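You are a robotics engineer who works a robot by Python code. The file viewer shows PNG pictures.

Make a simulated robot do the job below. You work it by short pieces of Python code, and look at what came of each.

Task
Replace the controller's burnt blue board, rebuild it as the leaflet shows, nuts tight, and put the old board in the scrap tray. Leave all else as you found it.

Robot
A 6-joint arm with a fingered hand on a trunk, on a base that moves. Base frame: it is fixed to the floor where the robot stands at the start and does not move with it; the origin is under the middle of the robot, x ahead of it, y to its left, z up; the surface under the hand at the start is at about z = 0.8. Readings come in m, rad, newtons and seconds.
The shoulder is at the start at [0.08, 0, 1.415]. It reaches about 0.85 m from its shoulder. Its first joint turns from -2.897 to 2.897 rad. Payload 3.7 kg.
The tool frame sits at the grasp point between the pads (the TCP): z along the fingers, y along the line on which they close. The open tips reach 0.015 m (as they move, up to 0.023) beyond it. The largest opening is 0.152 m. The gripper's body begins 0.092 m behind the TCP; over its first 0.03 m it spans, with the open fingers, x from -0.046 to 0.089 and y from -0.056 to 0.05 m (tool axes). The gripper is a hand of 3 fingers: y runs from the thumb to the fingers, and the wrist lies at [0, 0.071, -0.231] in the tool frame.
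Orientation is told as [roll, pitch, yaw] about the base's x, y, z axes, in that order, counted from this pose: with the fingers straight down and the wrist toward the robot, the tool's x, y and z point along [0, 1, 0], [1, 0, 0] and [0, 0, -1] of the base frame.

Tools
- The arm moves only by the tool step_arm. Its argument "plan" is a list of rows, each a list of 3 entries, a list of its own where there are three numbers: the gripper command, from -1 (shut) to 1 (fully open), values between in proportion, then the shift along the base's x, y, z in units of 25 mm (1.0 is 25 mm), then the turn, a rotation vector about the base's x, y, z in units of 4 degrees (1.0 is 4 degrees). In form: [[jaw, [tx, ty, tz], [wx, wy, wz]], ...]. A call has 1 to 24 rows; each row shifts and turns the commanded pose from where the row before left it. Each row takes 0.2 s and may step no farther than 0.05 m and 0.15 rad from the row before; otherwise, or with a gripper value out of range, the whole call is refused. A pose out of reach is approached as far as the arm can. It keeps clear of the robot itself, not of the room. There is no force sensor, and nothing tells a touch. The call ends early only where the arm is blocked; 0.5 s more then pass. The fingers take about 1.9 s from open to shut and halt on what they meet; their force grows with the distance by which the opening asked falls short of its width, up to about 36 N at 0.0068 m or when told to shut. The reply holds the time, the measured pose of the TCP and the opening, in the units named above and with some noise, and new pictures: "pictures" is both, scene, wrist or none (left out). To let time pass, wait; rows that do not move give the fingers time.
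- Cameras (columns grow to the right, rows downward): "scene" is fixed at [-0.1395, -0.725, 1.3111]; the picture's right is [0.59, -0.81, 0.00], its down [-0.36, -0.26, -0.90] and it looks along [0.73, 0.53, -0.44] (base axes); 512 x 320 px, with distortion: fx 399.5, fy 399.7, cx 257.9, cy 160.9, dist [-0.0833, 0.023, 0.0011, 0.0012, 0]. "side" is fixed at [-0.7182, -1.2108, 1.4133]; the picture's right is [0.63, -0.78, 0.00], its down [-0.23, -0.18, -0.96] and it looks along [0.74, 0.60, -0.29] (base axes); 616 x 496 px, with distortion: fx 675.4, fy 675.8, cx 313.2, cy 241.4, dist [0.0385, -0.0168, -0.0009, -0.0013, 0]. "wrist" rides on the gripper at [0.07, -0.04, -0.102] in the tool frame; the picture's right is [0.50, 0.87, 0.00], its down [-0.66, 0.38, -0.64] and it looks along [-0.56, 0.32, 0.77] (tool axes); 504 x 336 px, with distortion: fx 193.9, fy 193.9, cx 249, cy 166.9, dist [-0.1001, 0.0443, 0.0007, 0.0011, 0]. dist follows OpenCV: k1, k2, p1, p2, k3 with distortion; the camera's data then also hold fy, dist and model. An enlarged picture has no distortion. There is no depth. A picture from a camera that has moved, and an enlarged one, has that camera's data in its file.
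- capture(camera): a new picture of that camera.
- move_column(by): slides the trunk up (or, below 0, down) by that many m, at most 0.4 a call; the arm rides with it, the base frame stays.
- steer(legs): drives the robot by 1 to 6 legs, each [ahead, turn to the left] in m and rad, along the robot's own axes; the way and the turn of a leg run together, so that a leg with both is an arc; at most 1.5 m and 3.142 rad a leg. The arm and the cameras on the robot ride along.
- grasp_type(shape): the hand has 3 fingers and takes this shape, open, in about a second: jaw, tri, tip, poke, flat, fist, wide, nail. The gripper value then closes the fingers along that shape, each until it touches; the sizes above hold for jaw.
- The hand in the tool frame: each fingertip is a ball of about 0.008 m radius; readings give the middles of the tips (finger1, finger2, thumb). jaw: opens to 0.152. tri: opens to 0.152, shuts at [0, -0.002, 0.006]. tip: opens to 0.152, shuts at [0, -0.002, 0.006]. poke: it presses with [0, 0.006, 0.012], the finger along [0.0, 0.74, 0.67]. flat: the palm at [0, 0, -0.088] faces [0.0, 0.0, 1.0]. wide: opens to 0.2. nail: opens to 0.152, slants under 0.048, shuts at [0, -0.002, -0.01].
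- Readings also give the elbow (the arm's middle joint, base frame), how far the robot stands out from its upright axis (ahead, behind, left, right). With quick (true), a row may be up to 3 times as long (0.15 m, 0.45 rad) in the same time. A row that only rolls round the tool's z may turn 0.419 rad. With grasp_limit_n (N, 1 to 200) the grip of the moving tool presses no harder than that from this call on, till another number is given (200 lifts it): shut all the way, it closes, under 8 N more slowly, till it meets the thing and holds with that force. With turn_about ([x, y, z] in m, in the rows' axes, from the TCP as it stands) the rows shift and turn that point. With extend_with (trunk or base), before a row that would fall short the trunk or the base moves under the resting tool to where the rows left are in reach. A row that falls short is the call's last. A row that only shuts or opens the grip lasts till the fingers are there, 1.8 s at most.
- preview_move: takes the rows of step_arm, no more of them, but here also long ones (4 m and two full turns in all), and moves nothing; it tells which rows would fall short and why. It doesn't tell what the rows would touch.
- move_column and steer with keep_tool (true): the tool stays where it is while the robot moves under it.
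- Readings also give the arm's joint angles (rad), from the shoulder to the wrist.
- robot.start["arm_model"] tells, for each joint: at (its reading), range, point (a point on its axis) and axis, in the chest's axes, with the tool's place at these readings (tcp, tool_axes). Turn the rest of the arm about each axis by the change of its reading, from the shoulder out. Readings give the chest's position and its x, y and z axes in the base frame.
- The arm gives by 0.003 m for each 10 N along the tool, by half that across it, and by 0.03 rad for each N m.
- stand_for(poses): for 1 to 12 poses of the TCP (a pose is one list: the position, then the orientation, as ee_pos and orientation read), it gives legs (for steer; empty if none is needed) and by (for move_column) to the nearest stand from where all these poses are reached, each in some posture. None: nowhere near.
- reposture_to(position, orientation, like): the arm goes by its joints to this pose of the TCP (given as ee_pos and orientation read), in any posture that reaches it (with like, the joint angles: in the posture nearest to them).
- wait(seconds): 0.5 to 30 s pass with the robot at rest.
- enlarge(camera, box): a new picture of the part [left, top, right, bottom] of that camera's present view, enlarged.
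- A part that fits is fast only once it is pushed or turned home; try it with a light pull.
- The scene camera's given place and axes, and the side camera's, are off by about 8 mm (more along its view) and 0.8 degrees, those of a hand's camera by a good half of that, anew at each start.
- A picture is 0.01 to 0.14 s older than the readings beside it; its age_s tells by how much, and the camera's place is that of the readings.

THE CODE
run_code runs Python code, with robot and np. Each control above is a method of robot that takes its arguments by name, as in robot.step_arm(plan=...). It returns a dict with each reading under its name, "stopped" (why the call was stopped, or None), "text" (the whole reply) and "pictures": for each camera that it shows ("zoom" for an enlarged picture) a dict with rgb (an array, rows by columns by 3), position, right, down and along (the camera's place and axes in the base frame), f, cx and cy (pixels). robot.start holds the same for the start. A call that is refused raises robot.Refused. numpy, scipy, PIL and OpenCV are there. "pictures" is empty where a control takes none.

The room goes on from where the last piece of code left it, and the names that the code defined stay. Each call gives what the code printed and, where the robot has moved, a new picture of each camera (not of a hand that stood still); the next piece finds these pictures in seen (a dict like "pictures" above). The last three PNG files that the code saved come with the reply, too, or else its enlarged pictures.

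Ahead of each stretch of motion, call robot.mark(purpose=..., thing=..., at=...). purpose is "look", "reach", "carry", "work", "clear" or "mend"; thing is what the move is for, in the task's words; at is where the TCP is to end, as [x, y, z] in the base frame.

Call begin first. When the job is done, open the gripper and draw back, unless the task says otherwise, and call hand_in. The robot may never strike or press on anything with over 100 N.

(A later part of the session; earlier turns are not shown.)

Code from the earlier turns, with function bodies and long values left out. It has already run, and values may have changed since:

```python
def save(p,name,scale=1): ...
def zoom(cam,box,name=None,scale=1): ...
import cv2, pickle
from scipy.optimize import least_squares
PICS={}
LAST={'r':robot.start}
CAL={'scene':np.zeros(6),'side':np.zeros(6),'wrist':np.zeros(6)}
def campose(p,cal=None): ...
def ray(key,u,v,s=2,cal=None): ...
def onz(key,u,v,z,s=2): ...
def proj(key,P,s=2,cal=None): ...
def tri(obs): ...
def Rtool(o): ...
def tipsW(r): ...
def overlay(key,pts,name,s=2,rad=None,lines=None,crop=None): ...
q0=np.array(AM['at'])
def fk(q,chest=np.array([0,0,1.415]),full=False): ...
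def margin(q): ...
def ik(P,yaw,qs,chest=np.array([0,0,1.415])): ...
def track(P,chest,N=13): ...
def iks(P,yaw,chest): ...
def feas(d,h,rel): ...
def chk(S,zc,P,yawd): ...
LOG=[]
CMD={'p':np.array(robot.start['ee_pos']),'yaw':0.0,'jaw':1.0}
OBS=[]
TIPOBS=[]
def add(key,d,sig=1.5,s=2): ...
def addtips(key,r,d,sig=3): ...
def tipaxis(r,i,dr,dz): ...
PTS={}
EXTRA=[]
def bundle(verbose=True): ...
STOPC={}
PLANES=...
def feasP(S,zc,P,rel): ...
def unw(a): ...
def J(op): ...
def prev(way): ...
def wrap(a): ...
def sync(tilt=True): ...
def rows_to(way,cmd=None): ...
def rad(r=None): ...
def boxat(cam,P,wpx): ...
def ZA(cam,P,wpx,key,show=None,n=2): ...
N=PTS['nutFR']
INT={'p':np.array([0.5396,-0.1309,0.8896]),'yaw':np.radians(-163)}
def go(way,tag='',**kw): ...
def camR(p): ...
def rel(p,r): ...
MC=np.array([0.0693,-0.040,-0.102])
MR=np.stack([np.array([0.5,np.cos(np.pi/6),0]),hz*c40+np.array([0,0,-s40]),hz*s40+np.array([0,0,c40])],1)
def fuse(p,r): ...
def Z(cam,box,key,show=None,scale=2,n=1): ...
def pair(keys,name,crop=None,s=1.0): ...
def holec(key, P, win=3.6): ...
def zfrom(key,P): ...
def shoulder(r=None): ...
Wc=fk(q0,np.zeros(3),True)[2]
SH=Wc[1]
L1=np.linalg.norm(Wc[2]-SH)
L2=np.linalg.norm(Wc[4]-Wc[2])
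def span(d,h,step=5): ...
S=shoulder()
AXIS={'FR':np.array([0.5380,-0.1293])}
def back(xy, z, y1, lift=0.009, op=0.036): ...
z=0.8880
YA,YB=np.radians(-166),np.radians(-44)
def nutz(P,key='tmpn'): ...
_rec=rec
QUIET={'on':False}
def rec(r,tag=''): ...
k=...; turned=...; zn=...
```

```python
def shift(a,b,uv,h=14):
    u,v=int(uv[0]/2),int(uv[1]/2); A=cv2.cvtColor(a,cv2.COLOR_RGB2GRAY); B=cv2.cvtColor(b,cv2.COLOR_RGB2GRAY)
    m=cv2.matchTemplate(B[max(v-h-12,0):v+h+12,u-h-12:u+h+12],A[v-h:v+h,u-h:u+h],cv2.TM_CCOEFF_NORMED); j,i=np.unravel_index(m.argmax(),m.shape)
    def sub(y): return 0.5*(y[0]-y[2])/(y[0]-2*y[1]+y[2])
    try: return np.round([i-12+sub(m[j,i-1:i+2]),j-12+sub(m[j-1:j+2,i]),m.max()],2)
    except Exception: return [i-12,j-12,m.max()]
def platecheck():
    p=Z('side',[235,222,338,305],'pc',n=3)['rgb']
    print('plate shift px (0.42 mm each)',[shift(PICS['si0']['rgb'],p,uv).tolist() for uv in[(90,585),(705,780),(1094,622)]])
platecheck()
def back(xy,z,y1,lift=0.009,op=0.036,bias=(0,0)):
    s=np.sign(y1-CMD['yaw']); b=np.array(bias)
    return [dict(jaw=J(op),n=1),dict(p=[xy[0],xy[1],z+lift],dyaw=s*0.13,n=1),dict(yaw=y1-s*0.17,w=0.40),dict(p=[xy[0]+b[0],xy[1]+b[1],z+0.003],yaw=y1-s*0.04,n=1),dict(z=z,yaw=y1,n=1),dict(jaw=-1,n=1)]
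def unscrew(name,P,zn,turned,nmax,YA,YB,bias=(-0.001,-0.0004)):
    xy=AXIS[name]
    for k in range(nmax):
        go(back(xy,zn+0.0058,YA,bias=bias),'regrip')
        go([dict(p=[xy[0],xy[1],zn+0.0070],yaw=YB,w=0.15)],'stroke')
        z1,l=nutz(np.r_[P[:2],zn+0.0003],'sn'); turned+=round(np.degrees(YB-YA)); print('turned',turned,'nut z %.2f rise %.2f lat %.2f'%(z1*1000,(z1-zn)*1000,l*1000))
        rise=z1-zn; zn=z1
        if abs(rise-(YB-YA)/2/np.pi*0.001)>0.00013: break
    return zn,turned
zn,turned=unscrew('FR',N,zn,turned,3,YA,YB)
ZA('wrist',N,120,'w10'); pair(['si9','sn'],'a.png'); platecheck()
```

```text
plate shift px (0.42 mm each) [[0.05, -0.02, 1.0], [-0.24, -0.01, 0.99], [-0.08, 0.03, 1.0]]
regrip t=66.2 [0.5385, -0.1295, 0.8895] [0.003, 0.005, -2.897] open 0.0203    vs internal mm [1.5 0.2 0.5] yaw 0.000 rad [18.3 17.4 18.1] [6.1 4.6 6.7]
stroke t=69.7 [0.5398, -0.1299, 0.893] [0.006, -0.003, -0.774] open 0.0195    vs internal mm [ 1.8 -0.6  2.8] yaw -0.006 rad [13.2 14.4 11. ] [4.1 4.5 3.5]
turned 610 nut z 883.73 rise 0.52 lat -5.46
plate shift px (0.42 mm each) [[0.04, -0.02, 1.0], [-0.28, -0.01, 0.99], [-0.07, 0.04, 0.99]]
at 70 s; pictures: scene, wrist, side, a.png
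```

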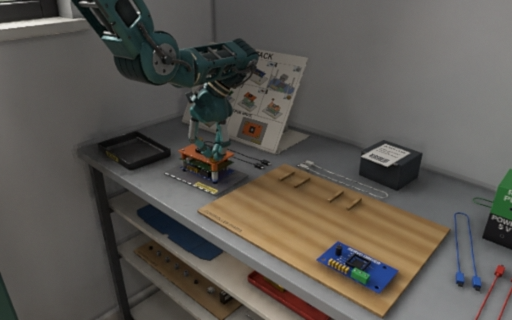

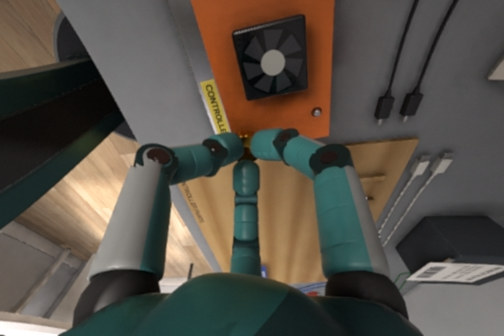

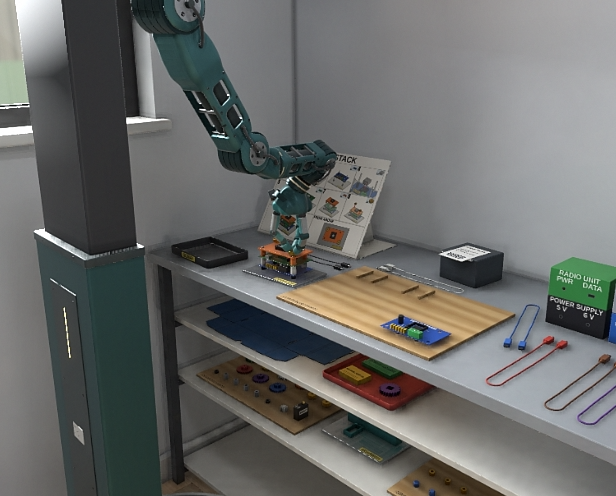

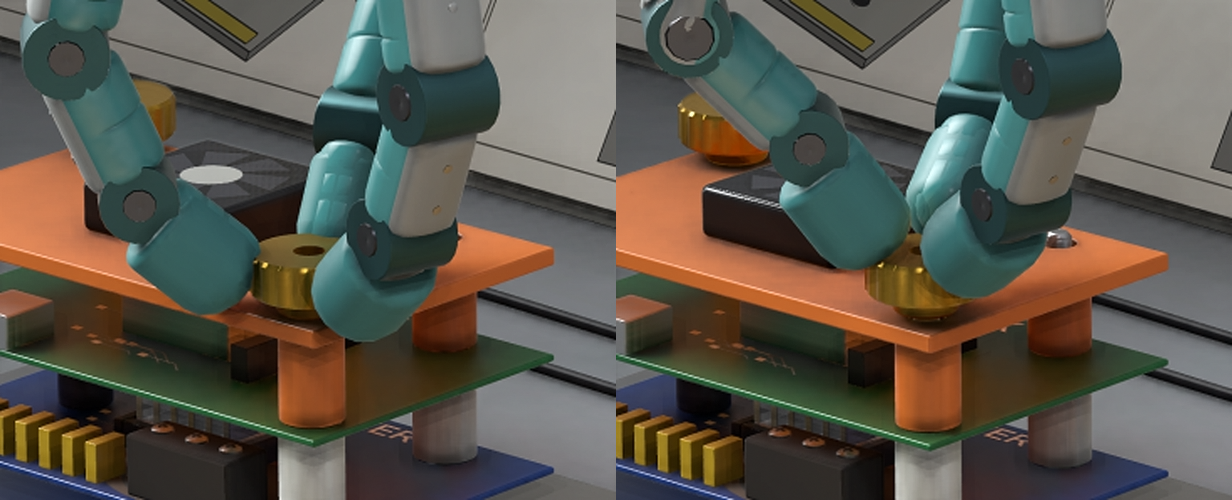

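```python
robot.mark(purpose='mend',thing='regrip the front nut lower',at=[0.538,-0.1293,0.8872])
w=back(AXIS['FR'],0.8872,YA,bias=(-0.001,-0.0004),lift=0.010)
go(w[:-1],'back open')
z1,l=nutz(np.r_[N[:2],0.8835],'sn_a'); print('nut z %.2f lat %.2f'%(z1*1000,l*1000))
go(w[-1:],'shut',grasp_limit_n=12)
z1,l=nutz(np.r_[N[:2],0.8835],'sn'); print('nut z %.2f lat %.2f'%(z1*1000,l*1000))
pair(['sn_a','sn'],'a.png')
```

```text
back open t=72.5 [0.5398, -0.1286, 0.8872] [-0.003, -0.001, -2.901] open 0.0355    vs internal mm [ 2.8  1.1 -0. ] yaw -0.004 rad [26.2 26.1 26.1] [5.8 6.  5.5]
nut z 883.59 lat 0.16
shut t=73.6 [0.5385, -0.1296, 0.8866] [-0.002, 0.0, -2.899] open 0.0202    vs internal mm [ 1.5  0.1 -0.6] yaw -0.002 rad [18.5 17.9 19. ] [6.4 6.4 6. ]
nut z 883.58 lat 0.17
at 74 s; pictures: scene, wrist, side, a.png
```

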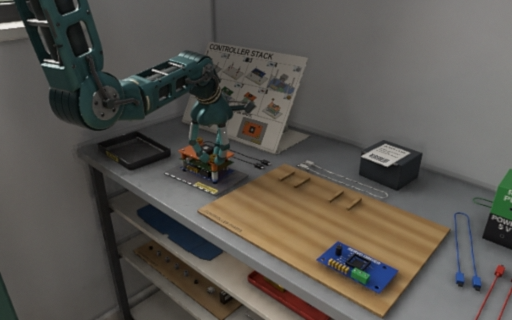

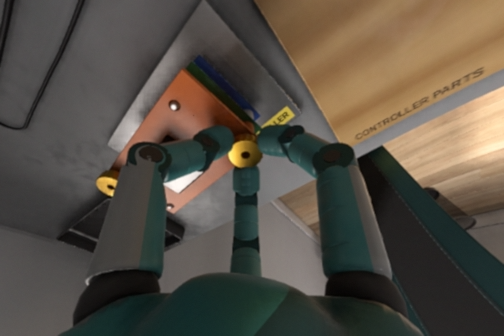

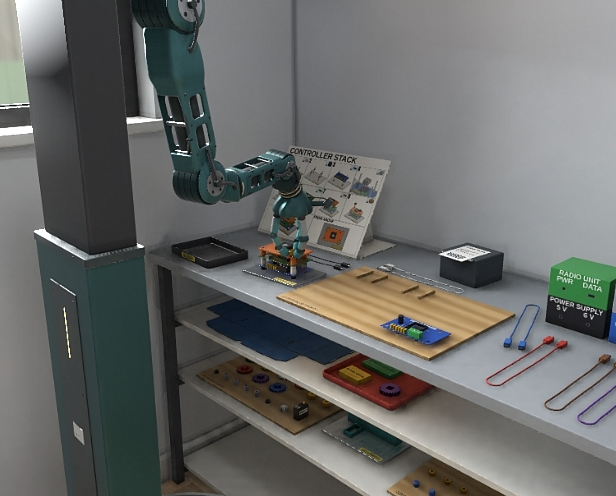

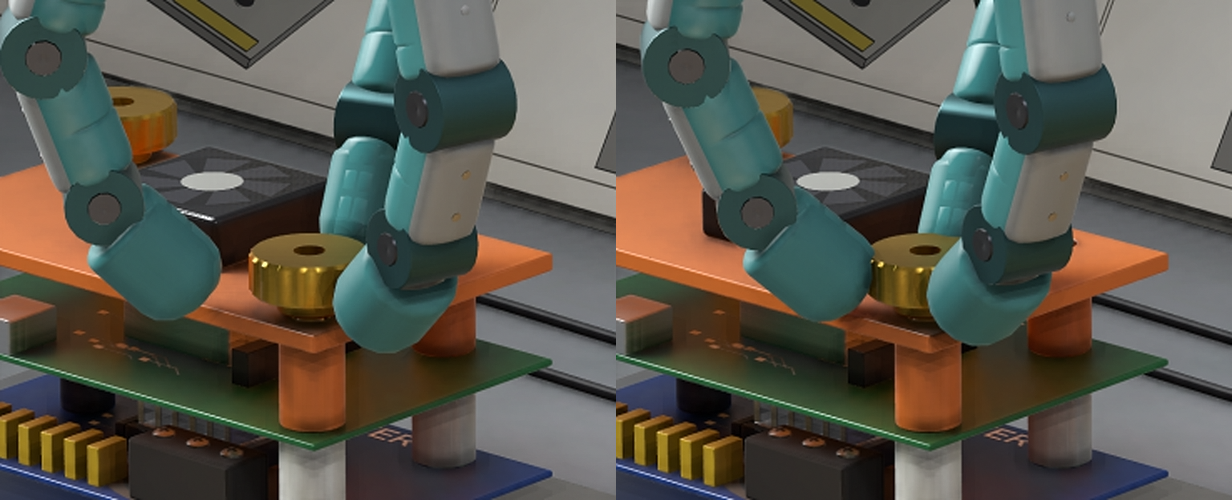

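```python
robot.mark(purpose='work',thing='unscrew the front nut',at=[0.538,-0.1293,0.889])
def unscrew(name,P,zn,turned,nmax,YA,YB,bias=(-0.0018,-0.0005),first=False,zmin=0.8872):
    xy=AXIS[name]
    for k in range(nmax):
        zg=max(zn+0.0035,zmin)
        if not(first and k==0): go(back(xy,zg,YA,bias=bias,lift=max(0.004,0.8965-zg)),'regrip')
        go([dict(p=[xy[0],xy[1],zg+0.0008],yaw=YB,w=0.15)],'stroke')
        z1,l=nutz(np.r_[P[:2],zn+0.0003],'sn'); turned+=round(np.degrees(YB-YA)); print('turned',turned,'nut z %.2f rise %.2f lat %.2f'%(z1*1000,(z1-zn)*1000,l*1000))
        rise=z1-zn; zn=z1
        if abs(rise-(YB-YA)/2/np.pi*0.001)>0.00013 or rad()[0].mean()<16.5: break
    return zn,turned
zn,turned=unscrew('FR',N,0.88358,610,4,YA,YB,first=True)
ZA('wrist',N,120,'w10'); pair(['sn_a','sn'],'a.png'); platecheck()
```

```text
stroke t=77.0 [0.5402, -0.1298, 0.888] [0.0, 0.006, -0.774] open 0.0203    vs internal mm [ 2.2 -0.5 -0. ] yaw -0.006 rad [16.9 17.9 18. ] [5.9 6.4 6. ]
turned 732 nut z 883.93 rise 0.35 lat 0.16
regrip t=81.4 [0.5392, -0.1305, 0.8874] [-0.002, 0.0, -2.9] open 0.0209    vs internal mm [ 3.  -0.7 -0. ] yaw -0.003 rad [16.9 18.4 19.4] [5.9 6.  5.4]
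stroke t=85.6 [0.5387, -0.1298, 0.8887] [-0.003, -0.002, -0.776] open 0.0189    vs internal mm [ 0.7 -0.5  0.5] yaw -0.008 rad [16.9 18.4 17.7] [5.9 6.  6.2]
turned 854 nut z 884.18 rise 0.25 lat 0.12
regrip t=90.1 [0.5386, -0.1323, 0.888] [-0.002, 0.0, -2.901] open 0.0212    vs internal mm [ 2.4 -2.5  0.3] yaw -0.004 rad [17.4 18.4 19. ] [6.1 6.  6.2]
stroke t=93.6 [0.5396, -0.1295, 0.8892] [0.004, 0.004, -0.777] open 0.0204    vs internal mm [ 1.6 -0.2  0.7] yaw -0.009 rad [17.4 18.4 19. ] [6.1 6.  6.2]
turned 976 nut z 884.53 rise 0.35 lat 0.10
regrip t=97.9 [0.5373, -0.1298, 0.8896] [0.003, 0.001, -2.901] open 0.0223    vs internal mm [ 1.1 -0.   1.6] yaw -0.004 rad [17.4 17.5 19. ] [4.7 4.9 6.2]
stroke t=101.4 [0.5398, -0.13, 0.8916] [-0.002, 0.0, -0.775] open 0.0216    vs internal mm [ 1.8 -0.7  2.8] yaw -0.007 rad [17.4 17.5 19. ] [4.7 4.9 6.2]
turned 1098 nut z 884.84 rise 0.31 lat 0.11
plate shift px (0.42 mm each) [[0.04, -0.02, 0.99], [-0.24, -0.02, 0.99], [-0.07, 0.02, 0.99]]
at 101 s; pictures: scene, wrist, side, a.png
```

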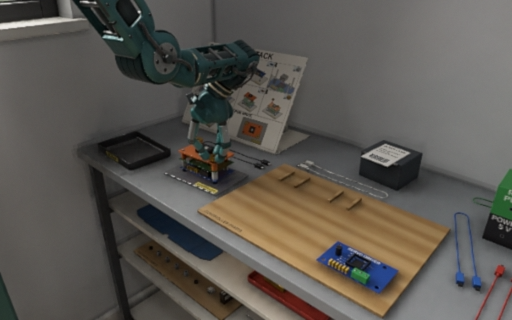

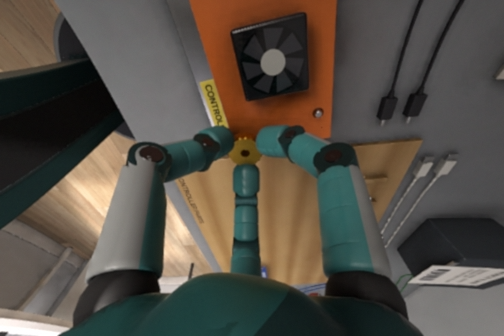

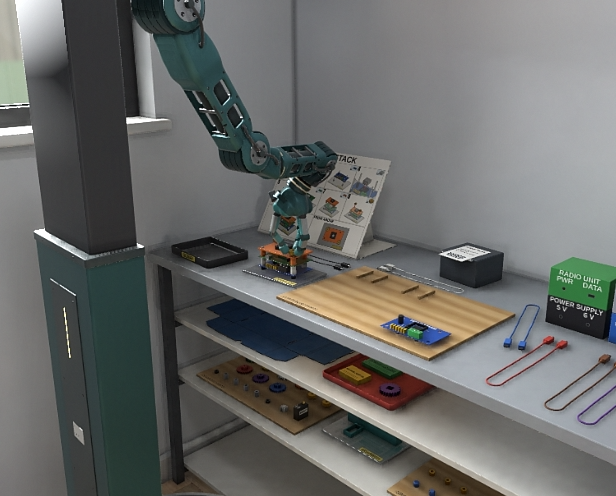

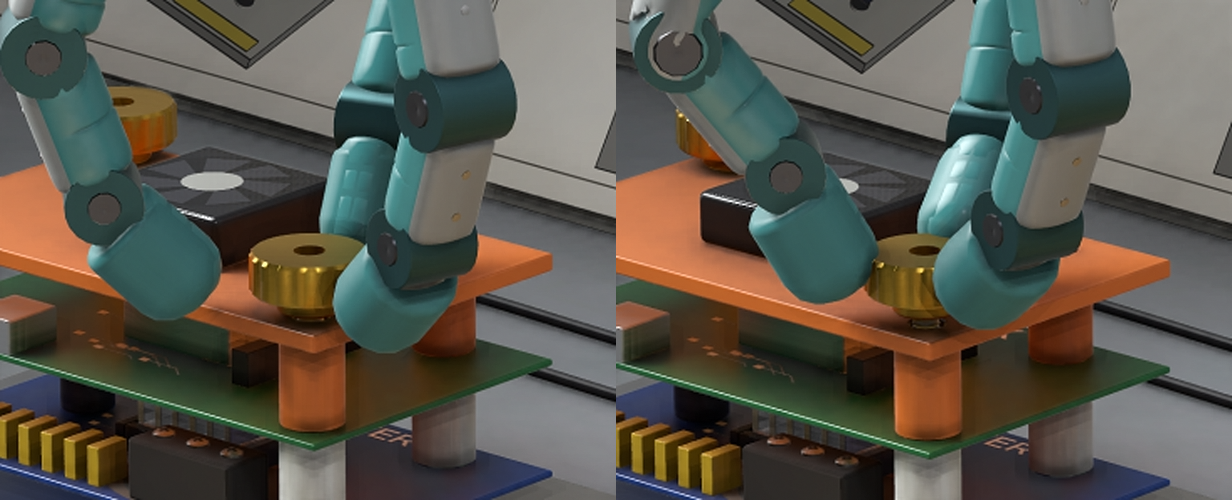

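```python
zg=zn+0.0038
w=back(AXIS['FR'],zg,YA,bias=(-0.0015,-0.0002),lift=0.008)
go(w[:3],'back')
r=robot.move_column(by=0.014,keep_tool=True); _rec(r,'col')
go(w[3:],'regrip')
print(); 
for y in (-38,-35,-32): prev([dict(yaw=np.radians(y),z=zg+0.0025,w=0.15)])
```

```text
back t=104.2 [0.5391, -0.1293, 0.9] [0.001, 0.004, -2.733] open 0.0351    vs internal mm [ 1.1 -0.   3.4] yaw -0.006 rad [25.8 25.1 26.1] [7.1 6.4 5.7]
col t=105.1 pos [ 0.5392 -0.1302  0.8998] ori [ 0.001  0.004 -2.733] err mm [ 1.2 -0.9  3.2] dyaw -0.006 open 0.0351 stopped None
   q [-0.202, 0.068, 0.0, 1.593, 0.281, -1.016, 2.697] chest [0.0734, -0.1542, 1.4787] tips [[0.0226, 0.0124, 0.0071], [-0.0215, 0.013, 0.0064], [-0.0002, -0.0261, 0.0057]]
regrip t=107.1 [0.5374, -0.1296, 0.8911] [0.0, 0.003, -2.903] open 0.02    vs internal mm [ 0.9 -0.1  2.5] yaw -0.006 rad [17.3 17.6 19. ] [6.2 6.4 6.4]

15 every row is in reach
fingertips at the last pose, as now bent (base frame): [[0.554, -0.124, 0.888], [0.535, -0.147, 0.888], [0.523, -0.118, 0.888]]
16 every row is in reach
fingertips at the last pose, as now bent (base frame): [[0.553, -0.123, 0.888], [0.536, -0.147, 0.888], [0.522, -0.119, 0.888]]
16 every row is in reach
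fingertips at the last pose, as now bent (base frame): [[0.553, -0.122, 0.888], [0.537, -0.147, 0.888], [0.521, -0.12, 0.888]]
at 107 s; pictures: scene, wrist, side
```

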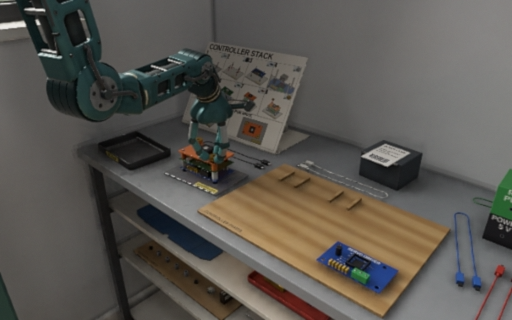

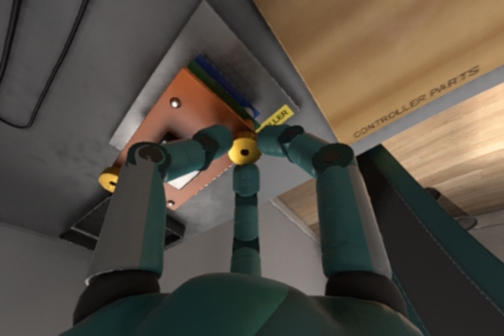

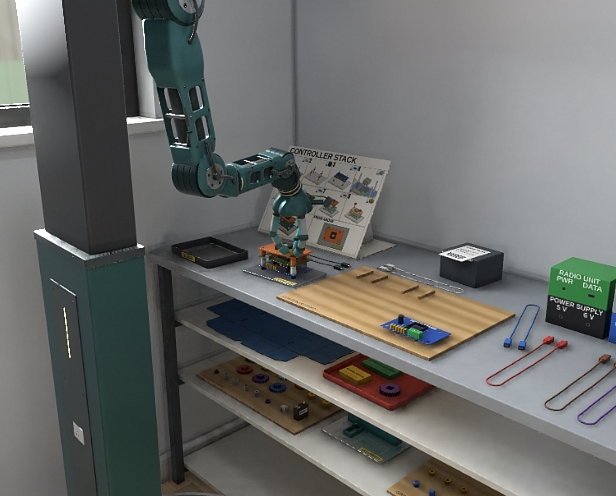

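```python
def toolfrom(p):
    R=camR(p)@MR.T; return np.array(p['position'])-R@MC, R
def meas():
    r=LAST['r']; p=dict(robot.capture(camera='wrist')['pictures']['wrist']); P,R=toolfrom(p)
    return (P+np.array(r['ee_pos']))/2
def blend(g=0.6,axes=(0,1,2)):
    e=meas()-CMD['p']
    for i in axes: CMD['p'][i]+=g*e[i]
    CMD['yaw']+=g*wrap(LAST['r']['orientation'][2]-CMD['yaw']); INT['p']=CMD['p'].copy(); INT['yaw']=CMD['yaw']
    return e
print(blend(1.0,(2,)))
go([dict(jaw=J(0.029),n=1),dict(z=zn+0.0038,n=1),dict(jaw=-1,n=1)],'lower'); print(meas())
YB=np.radians(-34)
def unscrew(name,P,zn,turned,nmax,YA,YB,bias=(-0.0015,-0.0002),first=False,zmin=0.8872,dz=0.0038):
    xy=AXIS[name]
    for k in range(nmax):
        zg=max(zn+dz,zmin)
        if not(first and k==0):
            go(back(xy,zg,YA,bias=bias,lift=max(0.004,0.8965-zg)),'regrip'); blend(0.6,(2,))
        go([dict(p=[xy[0],xy[1],CMD['p'][2]+0.0007],yaw=YB,w=0.15)],'stroke')
        z1,l=nutz(np.r_[P[:2],zn+0.0003],'sn'); turned+=round(np.degrees(YB-YA)); print('turned',turned,'nut z %.2f rise %.2f lat %.2f'%(z1*1000,(z1-zn)*1000,l*1000))
        rise=z1-zn; zn=z1
        if abs(rise-(YB-YA)/2/np.pi*0.001)>0.00013 or rad()[0].mean()<16.5: break
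    return zn,turned
zn,turned=unscrew('FR',N,zn,turned,4,YA,YB,first=True)
ZA('wrist',N,120,'w10'); pair(['sn_a','sn'],'a.png'); platecheck()
```

```text
[ 0.0006 -0.0005  0.0029]
lower t=109.5 [0.5377, -0.1298, 0.8873] [0.0, 0.005, -2.903] open 0.0209    vs internal mm [ 1.2 -0.3 -1.3] yaw 0.000 rad [17.3 17.6 19. ] [6.2 6.4 6.4]
[ 0.5371 -0.1292  0.8879]
stroke t=113.2 [0.5403, -0.1286, 0.8871] [0.004, 0.0, -0.596] open 0.0216    vs internal mm [ 2.3  0.7 -2.2] yaw -0.003 rad [17.3 17.6 19. ] [6.2 6.4 6.4]
turned 1230 nut z 885.21 rise 0.37 lat 0.08
regrip t=117.7 [0.5363, -0.1295, 0.8876] [-0.001, 0.0, -2.902] open 0.0223    vs internal mm [-0.2  0.  -1.4] yaw -0.005 rad [18.  17.6 20.3] [5.5 6.4 6.1]
stroke t=121.4 [0.5392, -0.1292, 0.8883] [0.002, 0.001, -0.593] open 0.0223    vs internal mm [ 1.2  0.1 -1. ] yaw 0.000 rad [16.9 17.2 18.6] [5.7 4.7 5.5]
turned 1362 nut z 885.55 rise 0.34 lat 0.06
regrip t=126.0 [0.5384, -0.1307, 0.888] [0.0, -0.001, -2.896] open 0.0219    vs internal mm [ 1.9 -1.2 -1.3] yaw 0.001 rad [18.2 18.6 18. ] [6.5 4.6 6.4]
stroke t=129.6 [0.5388, -0.1308, 0.888] [0.0, 0.0, -0.59] open 0.0217    vs internal mm [ 0.8 -1.5 -1.5] yaw 0.003 rad [17.6 18.6 18. ] [5.5 4.6 6.4]
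turned 1494 nut z 885.80 rise 0.25 lat 0.30
regrip t=133.8 [0.5385, -0.1307, 0.8901] [-0.001, 0.002, -2.899] open 0.0194    vs internal mm [ 2.  -1.2  0.5] yaw -0.002 rad [18.5 18.2 20. ] [6.4 6.2 7. ]
stroke t=138.3 [0.5384, -0.1313, 0.8882] [-0.001, 0.003, -0.595] open 0.0199    vs internal mm [ 0.4 -2.  -2.2] yaw -0.002 rad [18.6 17.  17.4] [5.3 6.9 5. ]
turned 1626 nut z 885.93 rise 0.13 lat 0.46
plate shift px (0.42 mm each) [[-0.09, 0.04, 0.99], [-0.3, -0.01, 0.99], [-0.08, 0.02, 0.99]]
at 138 s; pictures: scene, wrist, side, a.png
```

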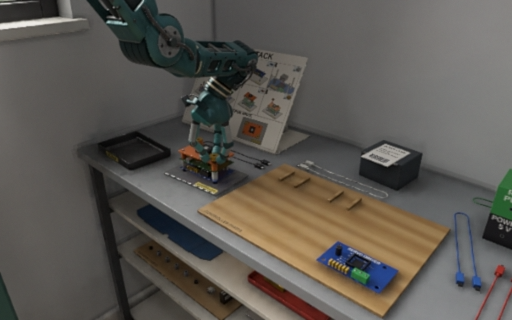

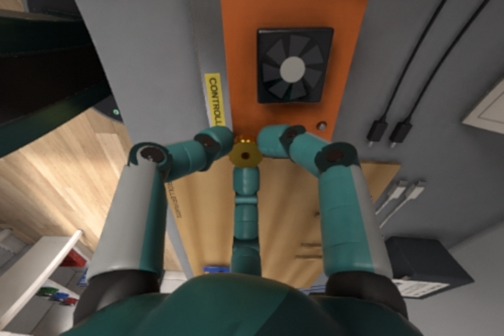

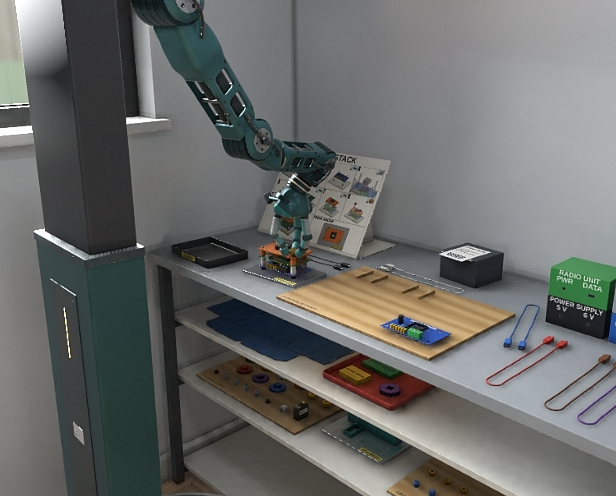

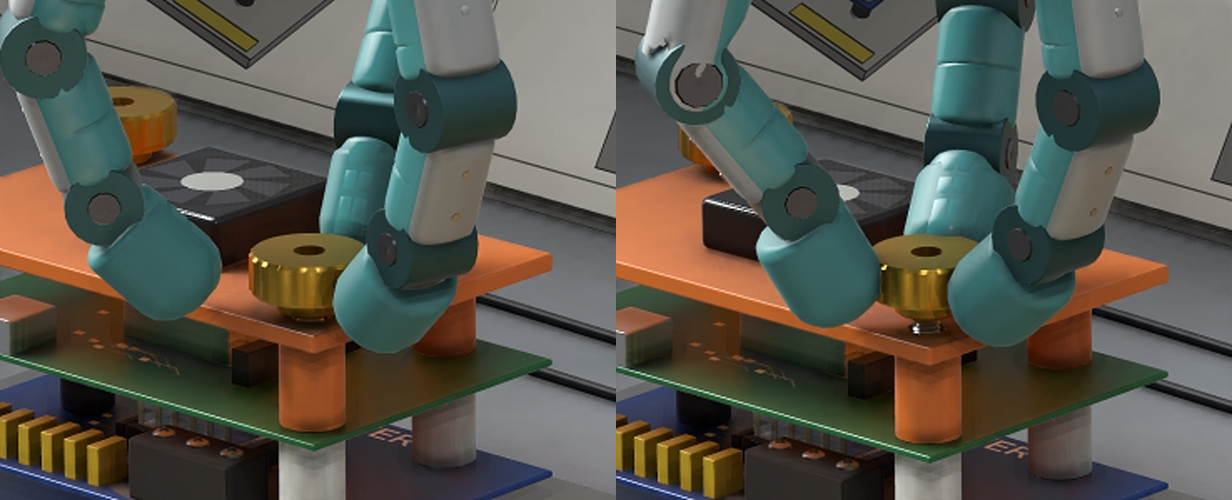

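```python
p_before=meas()
go([dict(dp=[0,0,0.003],n=2)],'pull'); print(meas()-p_before)
z1,l=nutz(np.r_[N[:2],zn+0.002],'sn2'); print('nut z %.2f rise %.2f lat %.2f'%(z1*1000,(z1-zn)*1000,l*1000))
pair(['sn','sn2'],'a.png')
```

```text
pull t=139.2 [0.5395, -0.1298, 0.89] [-0.001, 0.005, -0.595] open 0.0195    vs internal mm [ 1.5 -0.5 -3.4] yaw -0.002 rad [18.6 17.  17.4] [5.3 6.9 5. ]
[0.0008 0.0007 0.0022]
nut z 887.44 rise 1.51 lat 0.54
at 139 s; pictures: scene, wrist, side, a.png
```

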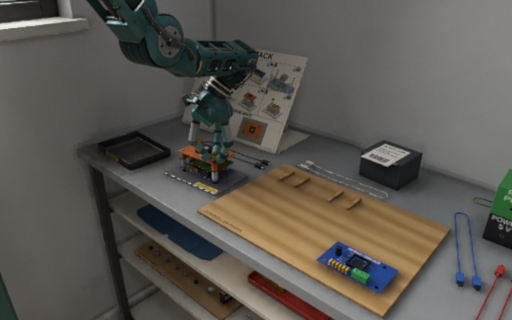

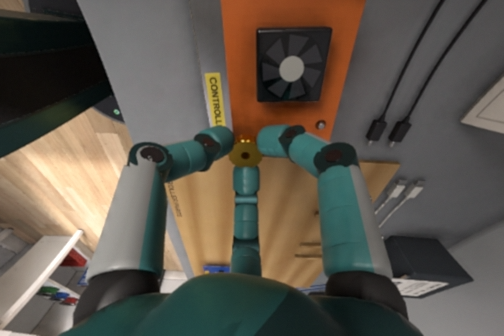

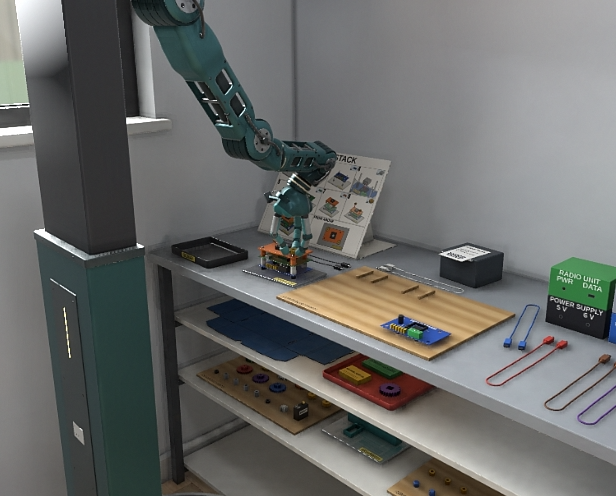

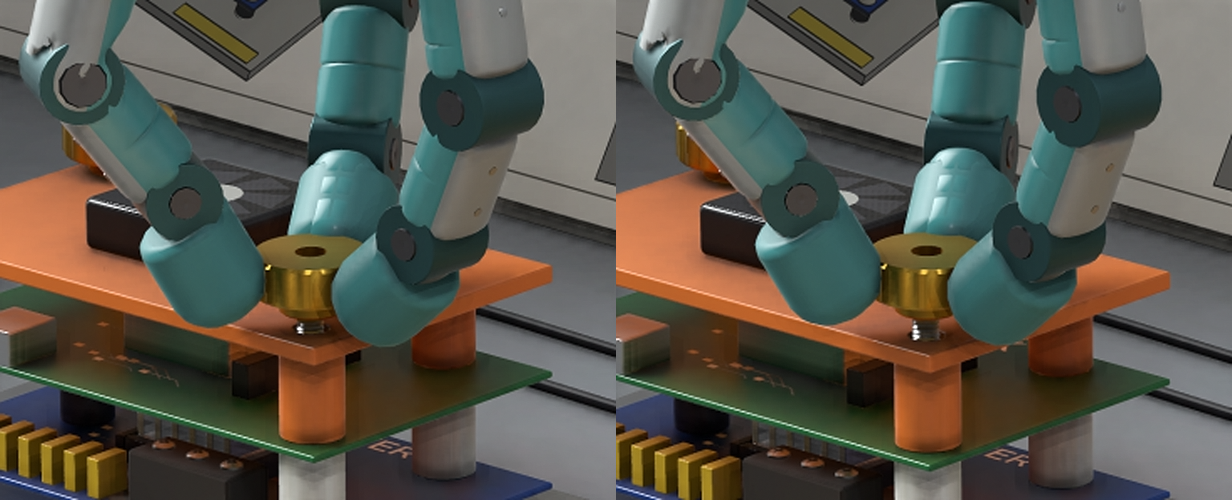

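```python
import inspect
add('w3',dict(matFL=(828,541))) if False else None
Z('wrist',[280,100,460,220],'tmp',n=1)
MO=np.array([0.4214,-0.1736]); EX=np.array([0.9915,-0.130]); EV=np.array([-0.130,-0.9915])
def mat(u,v): return MO+u*EX+v*EV
# mat corner from pictures taken so far
overlay('w3',[np.r_[MO,0.806]],'a.png',crop=[700,420,1000,620]); 
add('si0',dict(matFL=(492,885))); add('si_mat',dict(matFL=(42,472),matBL=(645,267),matFR=(1090,897))); add('w_new',dict(matFR=(123,449)))
add('si_new',dict(matFR=(811,846))); add('sc_rest',dict(matBL=(214,128))); add('w3',dict(matFL=(826,541)))
N1=mat(0.035,0.035); N2=mat(0.035,0.10); print(N1,N2)
blend(1.0)
way=[dict(dp=[0,0,0.004],dyaw=-0.14,n=1),dict(dp=[0,0,0.005],dyaw=-0.14,n=1),dict(dp=[0,0,0.006],dyaw=-0.14,n=1),dict(p=[0.495,-0.172,0.905],yaw=np.radians(-88),n=4),dict(p=[N1[0],N1[1],0.845],yaw=np.radians(-105),n=4),dict(z=0.828,n=2)]
prev(way)
```

```text
[ 0.4516 -0.2129] [ 0.4431 -0.2773]
13 every row is in reach
fingertips at the last pose, as now bent (base frame): [[0.465, -0.226, 0.823], [0.435, -0.218, 0.821], [0.456, -0.196, 0.822]]
at 139 s; pictures: scene, wrist, side, a.png
```

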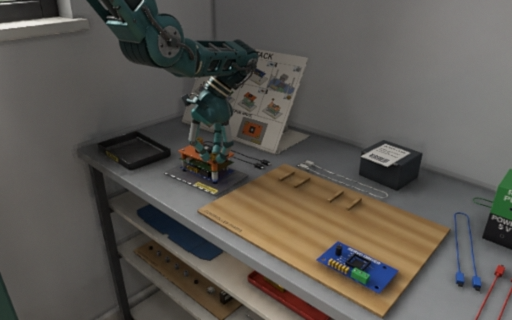

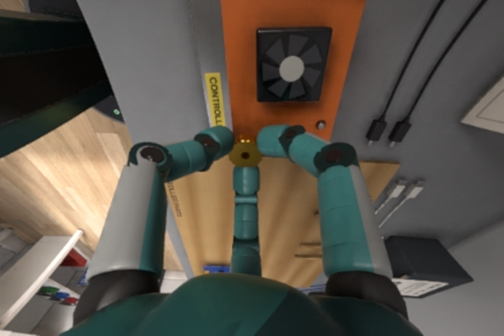

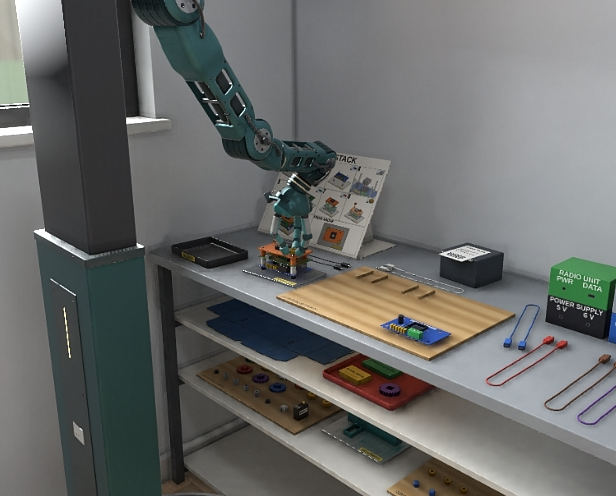

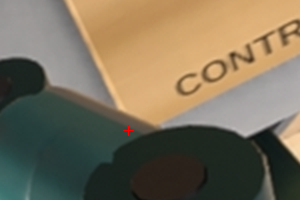

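```python
OBS[:]=[o for o in OBS if not(o[0]=='w3' and o[1]=='matFL')]
robot.mark(purpose='carry',thing='the front nut to the parts mat',at=[N1[0],N1[1],0.823])
go(way,'carry nut'); print(meas())
ZA('side',np.r_[N1,0.82],60,'si_n1',n=2); overlay('si_n1',list(tipsW(LAST['r'])),'a.png',s=1.5,rad=0.008)
Z('wrist',[100,0,400,200],'w_n1','b.png',n=2)
Z('side',[262,226,322,274],'si_post',n=3); save(PICS['si_post'],'c.png',1.5)
```

```text
carry nut t=142.4 [0.4513, -0.2145, 0.8281] [-0.001, 0.001, -1.834] open 0.0188    vs internal mm [-0.3 -1.6  0.1] yaw -0.001 rad [18.6 17.  17.4] [6.  6.9 5. ]
[ 0.4503 -0.2137  0.8274]
at 142 s; pictures: scene, wrist, side, a.png, b.png, c.png
```

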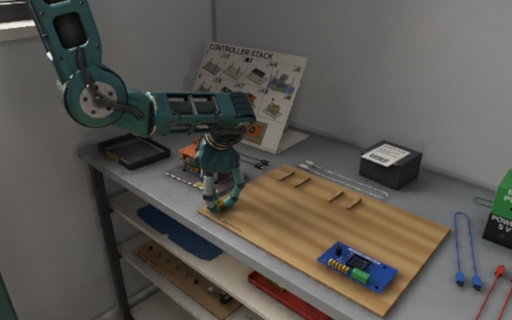

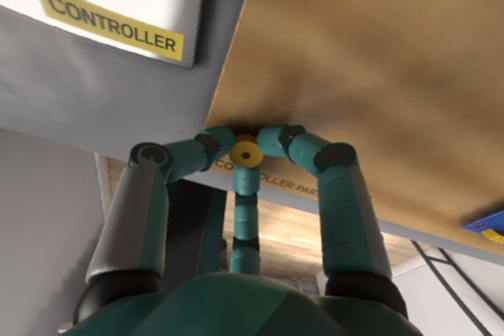

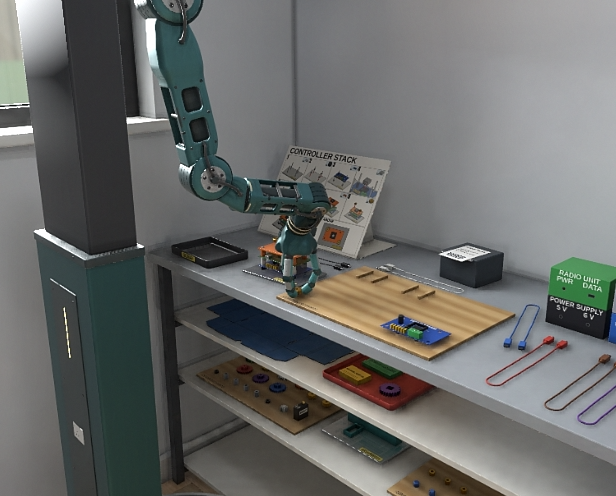

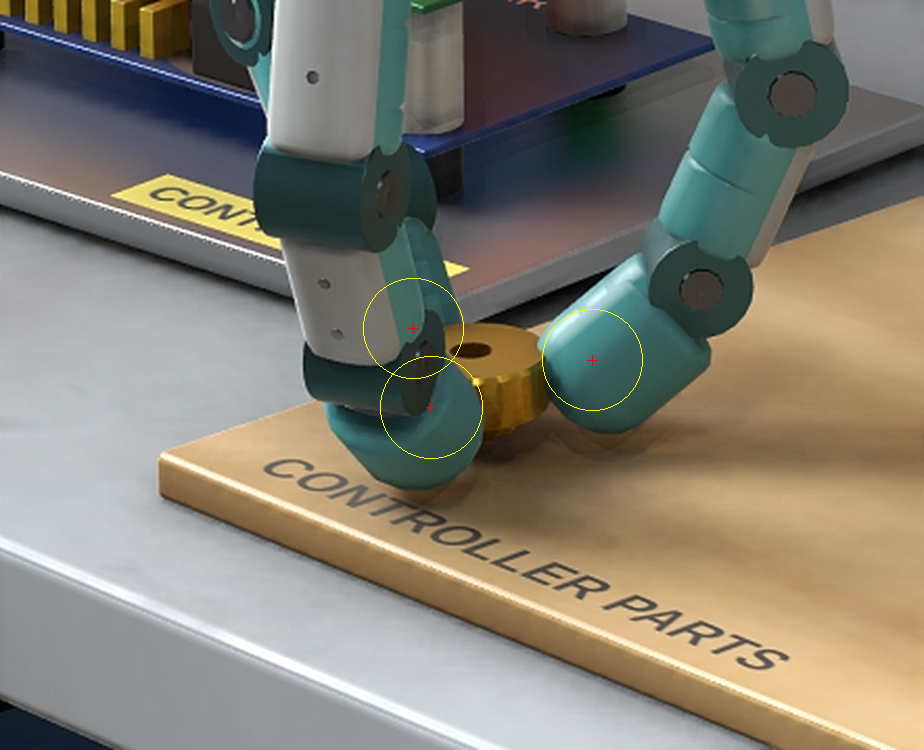

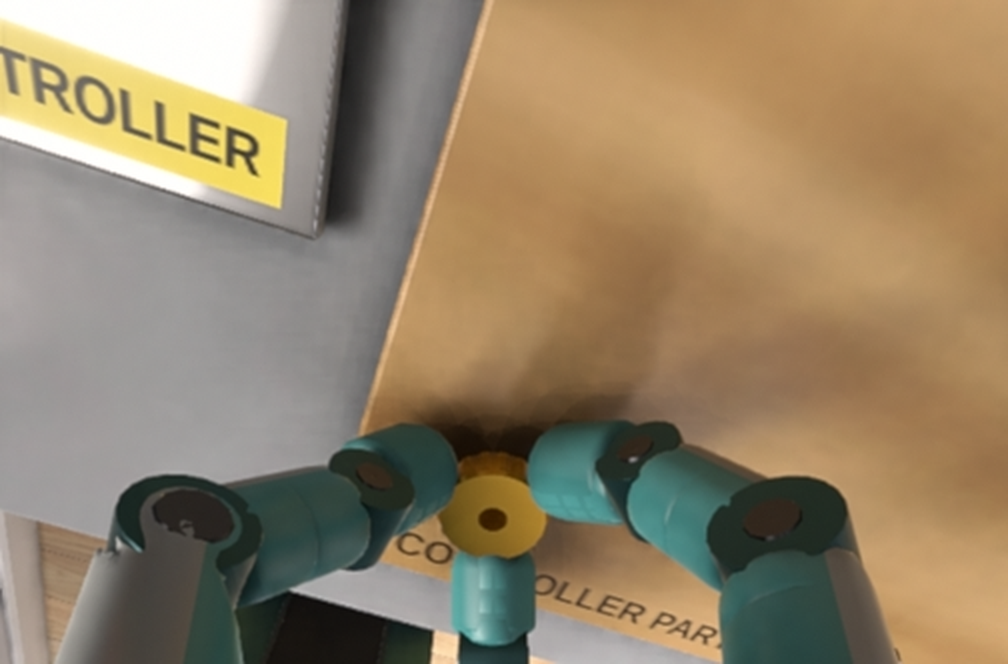

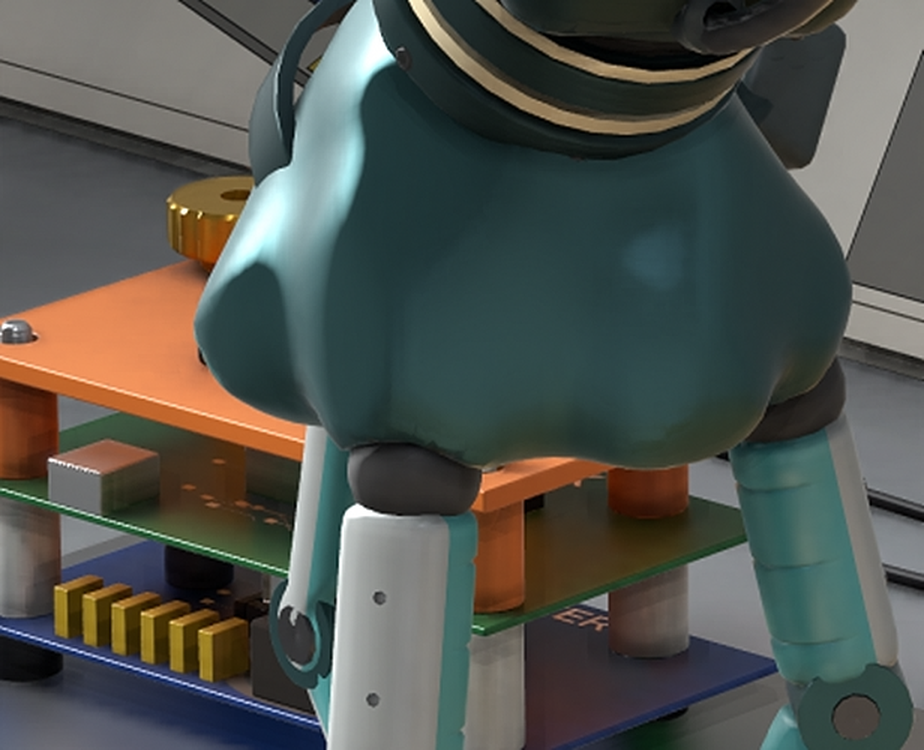

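```python
src=inspect.getsource(bundle) if False else None
def bundle(verbose=True,show=None):
    names=sorted({o[1] for o in OBS if sum(x[1]==o[1] for x in OBS)>1})
    obs=[o for o in OBS if o[1] in names]
    stops={}
    for o in obs:
        p=PICS[o[0]]
        if p['cam']=='wrist': p['stop']=tuple(np.round(np.r_[p['position'],p['along']],5)); stops.setdefault(p['stop'],len(stops))
    X0=[PTS[n] if n in PTS else tri([(o[0],o[2],o[3]) for o in obs if o[1]==n])[0] for n in names]
    x0=np.r_[CAL['scene'],CAL['side'],CAL['wrist'],0.0024,0.0027,np.ravel([STOPC.get(k,np.zeros(6)) for k in stops]),np.ravel(X0)]
    ni={n:i for i,n in enumerate(names)}; off=20+6*len(stops)
    keys=sorted({o[0] for o in obs}|{t[0] for t in TIPOBS})
    base={k:campose0(PICS[k]) for k in keys}
    grp={k:(np.array([ni[o[1]] for o in obs if o[0]==k],int),np.array([[o[2],o[3]] for o in obs if o[0]==k]).reshape(-1,2),np.array([o[4] for o in obs if o[0]==k])) for k in keys}
    ci={'scene':0,'side':6,'wrist':12}
    TB=[(np.array(r['ee_pos'])+Rtool(r['orientation'])@np.array(r['fingertips'][i]),Rtool(r['orientation'])@np.array([[0.866,0.5,0],[-0.866,0.5,0],[0,-1,0]][i])) for k,r,i,u,v,sg in TIPOBS]
    def pr(k,X,x):
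        p=PICS[k]; o,R=base[k]; c=x[ci[p['cam']]:ci[p['cam']]+6].copy()
        if p['cam']=='wrist' and p.get('stop') in stops: j=20+6*stops[p['stop']]; c=c+x[j:j+6]
        o=o+R@c[:3]; R=R@cv2.Rodrigues(c[3:])[0]; q=(X-o)@R
        return (q[:,:2]/q[:,2:]*p['f']+[p['cx'],p['cy']]+0.5)*2-0.5
    def f(x,split=False):
        X=x[off:].reshape(-1,3); res=[]; det={}
        for k in keys:
            I,uv,sg=grp[k]
            if len(I): e=pr(k,X[I],x)-uv; res.append((e/sg[:,None]).ravel()); det[k]=(I,e)
        for (k,r,i,u,v,sg),(b,uu) in zip(TIPOBS,TB):
            e=pr(k,(b+uu*x[18]+[0,0,x[19]])[None],x)[0]-[u,v]; res.append(e/(sg*1.7))
        res+= [x[0:6]/[.006,.006,.01,.009,.009,.009],x[6:12]/[.006,.006,.01,.009,.009,.009],x[12:18]/[.003,.003,.005,.005,.005,.005],(x[18:20]-0.003)/0.001,
               x[20:off]/np.tile([.0006]*3+[.0018]*3,len(stops))]
        D={n:X[i] for n,i in ni.items()}
        for g in PLANES:
            zz=np.array([D[n][2] for n in g if n in D])
            if len(zz)>1: res.append((zz-zz.mean())/0.0002)
        for fn in EXTRA: res.append(np.atleast_1d(fn(D)))
        if split: return det
        return np.concatenate(res)
    s=least_squares(f,x0,x_scale=1e-3,loss='soft_l1',f_scale=2,max_nfev=25); x=s.x
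    for c,i in ci.items(): CAL[c]=x[i:i+6].copy()
    for n,i in ni.items(): PTS[n]=x[off+3*i:off+3*i+3].copy()
    STOPC.clear(); STOPC.update({k:x[20+6*j:26+6*j].copy() for k,j in stops.items()})
    if verbose:
        sd=np.sqrt(np.diag(np.linalg.pinv(s.jac.T@s.jac)))
        print('cost',round(s.cost,1),'n',len(s.fun)-len(x))
        for c,i in ci.items(): print(c,np.round(CAL[c]*1000,1),'sd',np.round(sd[i:i+6]*1000,1))
        det=f(x,True)
        for k,(I,e) in det.items():
            bad=[(names[i],np.round(ee,1).tolist()) for i,ee in zip(I,e) if np.abs(ee).max()>3]
            if bad: print(k,'rms %.1f'%np.sqrt((e**2).mean()),bad)
        for n,i in ni.items():
            if show is None or any(n.startswith(t) for t in show): print(n,PTS[n],np.round(sd[off+3*i:off+3*i+3]*1000,1))
def campose0(p): return np.array(p['position']),camR(p)
def campose(p,cal=None):
    c=(cal or CAL)[p['cam']].copy()
    if p['cam']=='wrist': c=c+STOPC.get(tuple(np.round(np.r_[p['position'],p['along']],5)),0)
    o,R=campose0(p); return o+R@c[:3], R@cv2.Rodrigues(c[3:])[0]
add('w_n1',dict(plFR=(315,236),heldN=(493,518),tC=(410,545),tO=(440,550),lab1=(286,120),lab2=(279,208)))
add('si_n1',dict(heldN=(470,350),tC=(283,467),tO=(318,480),matFL=(160,457)),s=1.5)
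add('si0',dict(lab1=(734,740),lab2=(699,758))); add('w3',dict(lab1=(638,380),lab2=(662,417))); add('w1',dict(lab1=(843,473),lab2=(847,517))); add('w2',dict(lab1=(859,467),lab2=(863,510)))
add('w4',dict(nutFR=(508,338))); add('w5',dict(nutFR=(486,328)))
PLANES.append(['matFL','matFR','matBL','tC','tO']); PLANES.append(['lab1','lab2'])
bundle(show=['mat','t','held','nut','p','oF','nF','lab'])
print(Rtool(LAST['r']['orientation']).T@(PTS['heldN']-meas()))
```

```text
code42:44: RuntimeWarning: invalid value encountered in sqrt
  sd=np.sqrt(np.diag(np.linalg.pinv(s.jac.T@s.jac)))
cost 9804.7 n 160
scene [ 2.  -2.8  4.9 -2.2 20.7  7.2] sd [ 0. nan nan nan nan  0.]
side [-1.2  1.1  2.4 -0.6  4.5  7.4] sd [ 0. nan  0.  0.  0.  0.]
wrist [ 1.5  1.5 -7.3  0.1 -0.1  1.4] sd [ 0.  0. nan  0.  0.  0.]
si0 rms 1.3 [('lab2', [-6.4, -2.1])]
w1 rms 4.4 [('nutBL', [1.6, 7.1]), ('nutFR', [0.7, 7.0]), ('oFL', [2.9, 5.2]), ('oBR', [-0.2, 8.7]), ('fan', [0.9, 6.4]), ('pFL', [1.6, 5.4]), ('pBR', [0.6, 7.7]), ('plFL', [2.5, 4.4]), ('plFR', [-0.2, 3.2]), ('bBR', [-0.0, 8.3]), ('lab1', [-0.4, 3.8])]
w3 rms 2.7 [('oBR', [3.6, -1.8]), ('pBR', [3.8, -0.3]), ('plFR', [5.0, 0.3]), ('bBR', [4.4, -1.6]), ('gBR', [3.9, -1.2]), ('lab2', [1.2, -3.8])]
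w4 rms 3.7 [('nutFR', [3.1, 4.3])]
w5 rms 9.8 [('nutFR', [11.8, 7.2])]
w_n1 rms 3.0 [('plFR', [4.0, -1.9]), ('lab1', [2.3, -3.9]), ('lab2', [3.6, -7.1])]
heldN [ 0.4513 -0.213   0.8245] [0. 0. 0.]
lab1 [ 0.513  -0.1609  0.8081] [0. 0. 0.]
lab2 [ 0.4997 -0.1604  0.8083] [0. 0. 0.]
matBL [ 0.7342 -0.2174  0.8075] [nan nan nan]
matFL [-0.7174 -1.2086  1.4115] [nan  0. nan]
matFR [ 0.3591 -0.6308  0.8062] [ 0.  0. nan]
nFL [ 0.411 -0.482  0.816] [ 0. nan nan]
nFR [ 0.3939 -0.6107  0.8162] [ 0. nan  0.]
nutBL [ 0.5994 -0.0214  0.8822] [nan nan nan]
nutFR [ 0.5387 -0.1291  0.8821] [nan nan nan]
oFL [ 0.5342 -0.0086  0.8691] [nan nan nan]
oFR [ 0.5276 -0.139   0.8689] [nan nan nan]
pBR [ 0.5954 -0.1183  0.8712] [nan nan nan]
pFL [ 0.5437 -0.0186  0.8715] [nan nan nan]
plBR [ 0.6227 -0.1737  0.8079] [nan nan nan]
plFL [0.5032 0.0222 0.8078] [nan nan nan]
plFR [ 0.4957 -0.1671  0.8078] [0. 0. 0.]
tC [ 0.4252 -0.1962  0.8086] [0. 0. 0.]
tO [ 0.425  -0.2042  0.8083] [0. 0. 0.]
[ 0.0007 -0.0009  0.0029]
at 142 s; pictures: none, as the robot has not moved
```

```python
PTS['matFL']=np.r_[MO,0.807]; add('sc_edge',dict(matFL=(587,315)))
OBS[:]=[o for o in OBS if not(o[0]=='si0' and o[1]=='lab2')]
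bundle(show=['mat','t','held','nut','p','oF','nF','lab'])
print(Rtool(LAST['r']['orientation']).T@(PTS['heldN']-meas()))
```

```text
cost 32.2 n 160
scene [ 2.6 -3.2  5.8 -2.7 20.3  6.4] sd [1.7 1.8 2.7 2.  1.9 2. ]
side [-0.9 -0.2  5.  -1.5  4.4  5.9] sd [2.8 2.4 5.  1.5 1.8 1.7]
wrist [ 1.8  0.8 -6.8 -1.8 -1.6  0.9] sd [0.9 1.  1.  2.4 3.1 2.2]
heldN [ 0.4524 -0.2128  0.824 ] [0.7 0.6 1.3]
lab1 [ 0.5132 -0.1608  0.8078] [0.6 0.7 1.3]
lab2 [ 0.4995 -0.16    0.8078] [0.6 0.7 1.4]
matBL [ 0.7333 -0.218   0.8079] [1.7 1.2 1.3]
matFL [ 0.4183 -0.177   0.8079] [0.9 0.9 1.3]
matFR [ 0.3586 -0.6312  0.8078] [1.2 1.1 1.3]
nFL [ 0.4104 -0.4826  0.817 ] [0.9 0.7 1.3]
nFR [ 0.3936 -0.6108  0.8172] [1.1 1.  1.3]
nutBL [ 0.5999 -0.0213  0.8816] [0.8 0.9 1.3]
nutFR [ 0.5392 -0.129   0.8816] [0.6 0.7 1.2]
oFL [ 0.5347 -0.0085  0.8686] [0.8 1.  1.3]
oFR [ 0.5283 -0.1388  0.8685] [0.9 0.9 1.3]
pBR [ 0.5959 -0.1182  0.8708] [0.7 0.7 1.3]
pFL [ 0.5442 -0.0185  0.8709] [0.8 1.  1.3]
plBR [ 0.6233 -0.1735  0.8074] [1.1 0.9 1.4]
plFL [0.5037 0.0223 0.8073] [0.8 1.2 1.4]
plFR [ 0.4963 -0.1668  0.8074] [0.6 0.7 1.3]
tC [ 0.4264 -0.1959  0.808 ] [0.7 0.7 1.3]
tO [ 0.4261 -0.2037  0.8079] [0.8 0.7 1.3]
[ 0.0018 -0.0015  0.0034]
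at 142 s; pictures: none, as the robot has not moved
```

```python
blend(0.7)
go([dict(dp=[0,0,-0.003],n=2)],'down'); print(meas())
robot.mark(purpose='clear',thing='the front nut',at=[N1[0],N1[1],0.86])
go([dict(jaw=J(0.036),n=1)],'open')
Z('wrist',[190,110,310,190],'w_n1b',n=2); ZA('side',np.r_[N1,0.82],60,'si_n1b',n=2)
B=PTS['nutBL']
robot.mark(purpose='reach',thing='the back nut',at=[B[0],B[1],0.8872])
way=[dict(dp=[0,0,0.012],n=1),dict(dp=[0,0,0.03],dyaw=-0.1,n=1),dict(p=[0.48,-0.18,0.925],yaw=np.radians(-125),n=2),dict(p=[B[0]-0.001,B[1],0.98],yaw=np.radians(-148),n=6,ease=True)]
prev(way); go(way,'to BL')
Z('wrist',[170,20,410,180],'w_bl0','a.png',n=2); pair(['w_n1b'],'b.png')
ZA('side',[0.54,-0.13,0.875],50,'si_post','c.png',n=3)
```

```text
down t=143.3 [0.4532, -0.213, 0.8256] [-0.004, -0.001, -1.835] open 0.0189    vs internal mm [2.5 0.4 1. ] yaw -0.001 rad [18.6 17.  17.4] [6.  6.9 5. ]
[ 0.4524 -0.2134  0.8253]
open t=144.4 [0.4532, -0.213, 0.8259] [0.001, 0.001, -1.833] open 0.0364    vs internal mm [2.5 0.4 1.3] yaw 0.001 rad [26.7 26.5 27. ] [6.2 6.4 6.3]
10 every row is in reach
fingertips at the last pose, as now bent (base frame): [[0.601, -0.048, 0.975], [0.577, -0.009, 0.975], [0.623, -0.007, 0.975]]
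to BL t=147.0 [0.5991, -0.022, 0.9798] [-0.001, -0.003, -2.58] open 0.036    vs internal mm [ 0.2 -0.7 -0.2] yaw 0.003 rad [26.7 26.5 25.3] [6.2 6.4 6.6]
at 147 s; pictures: scene, wrist, side, a.png, b.png, c.png
```

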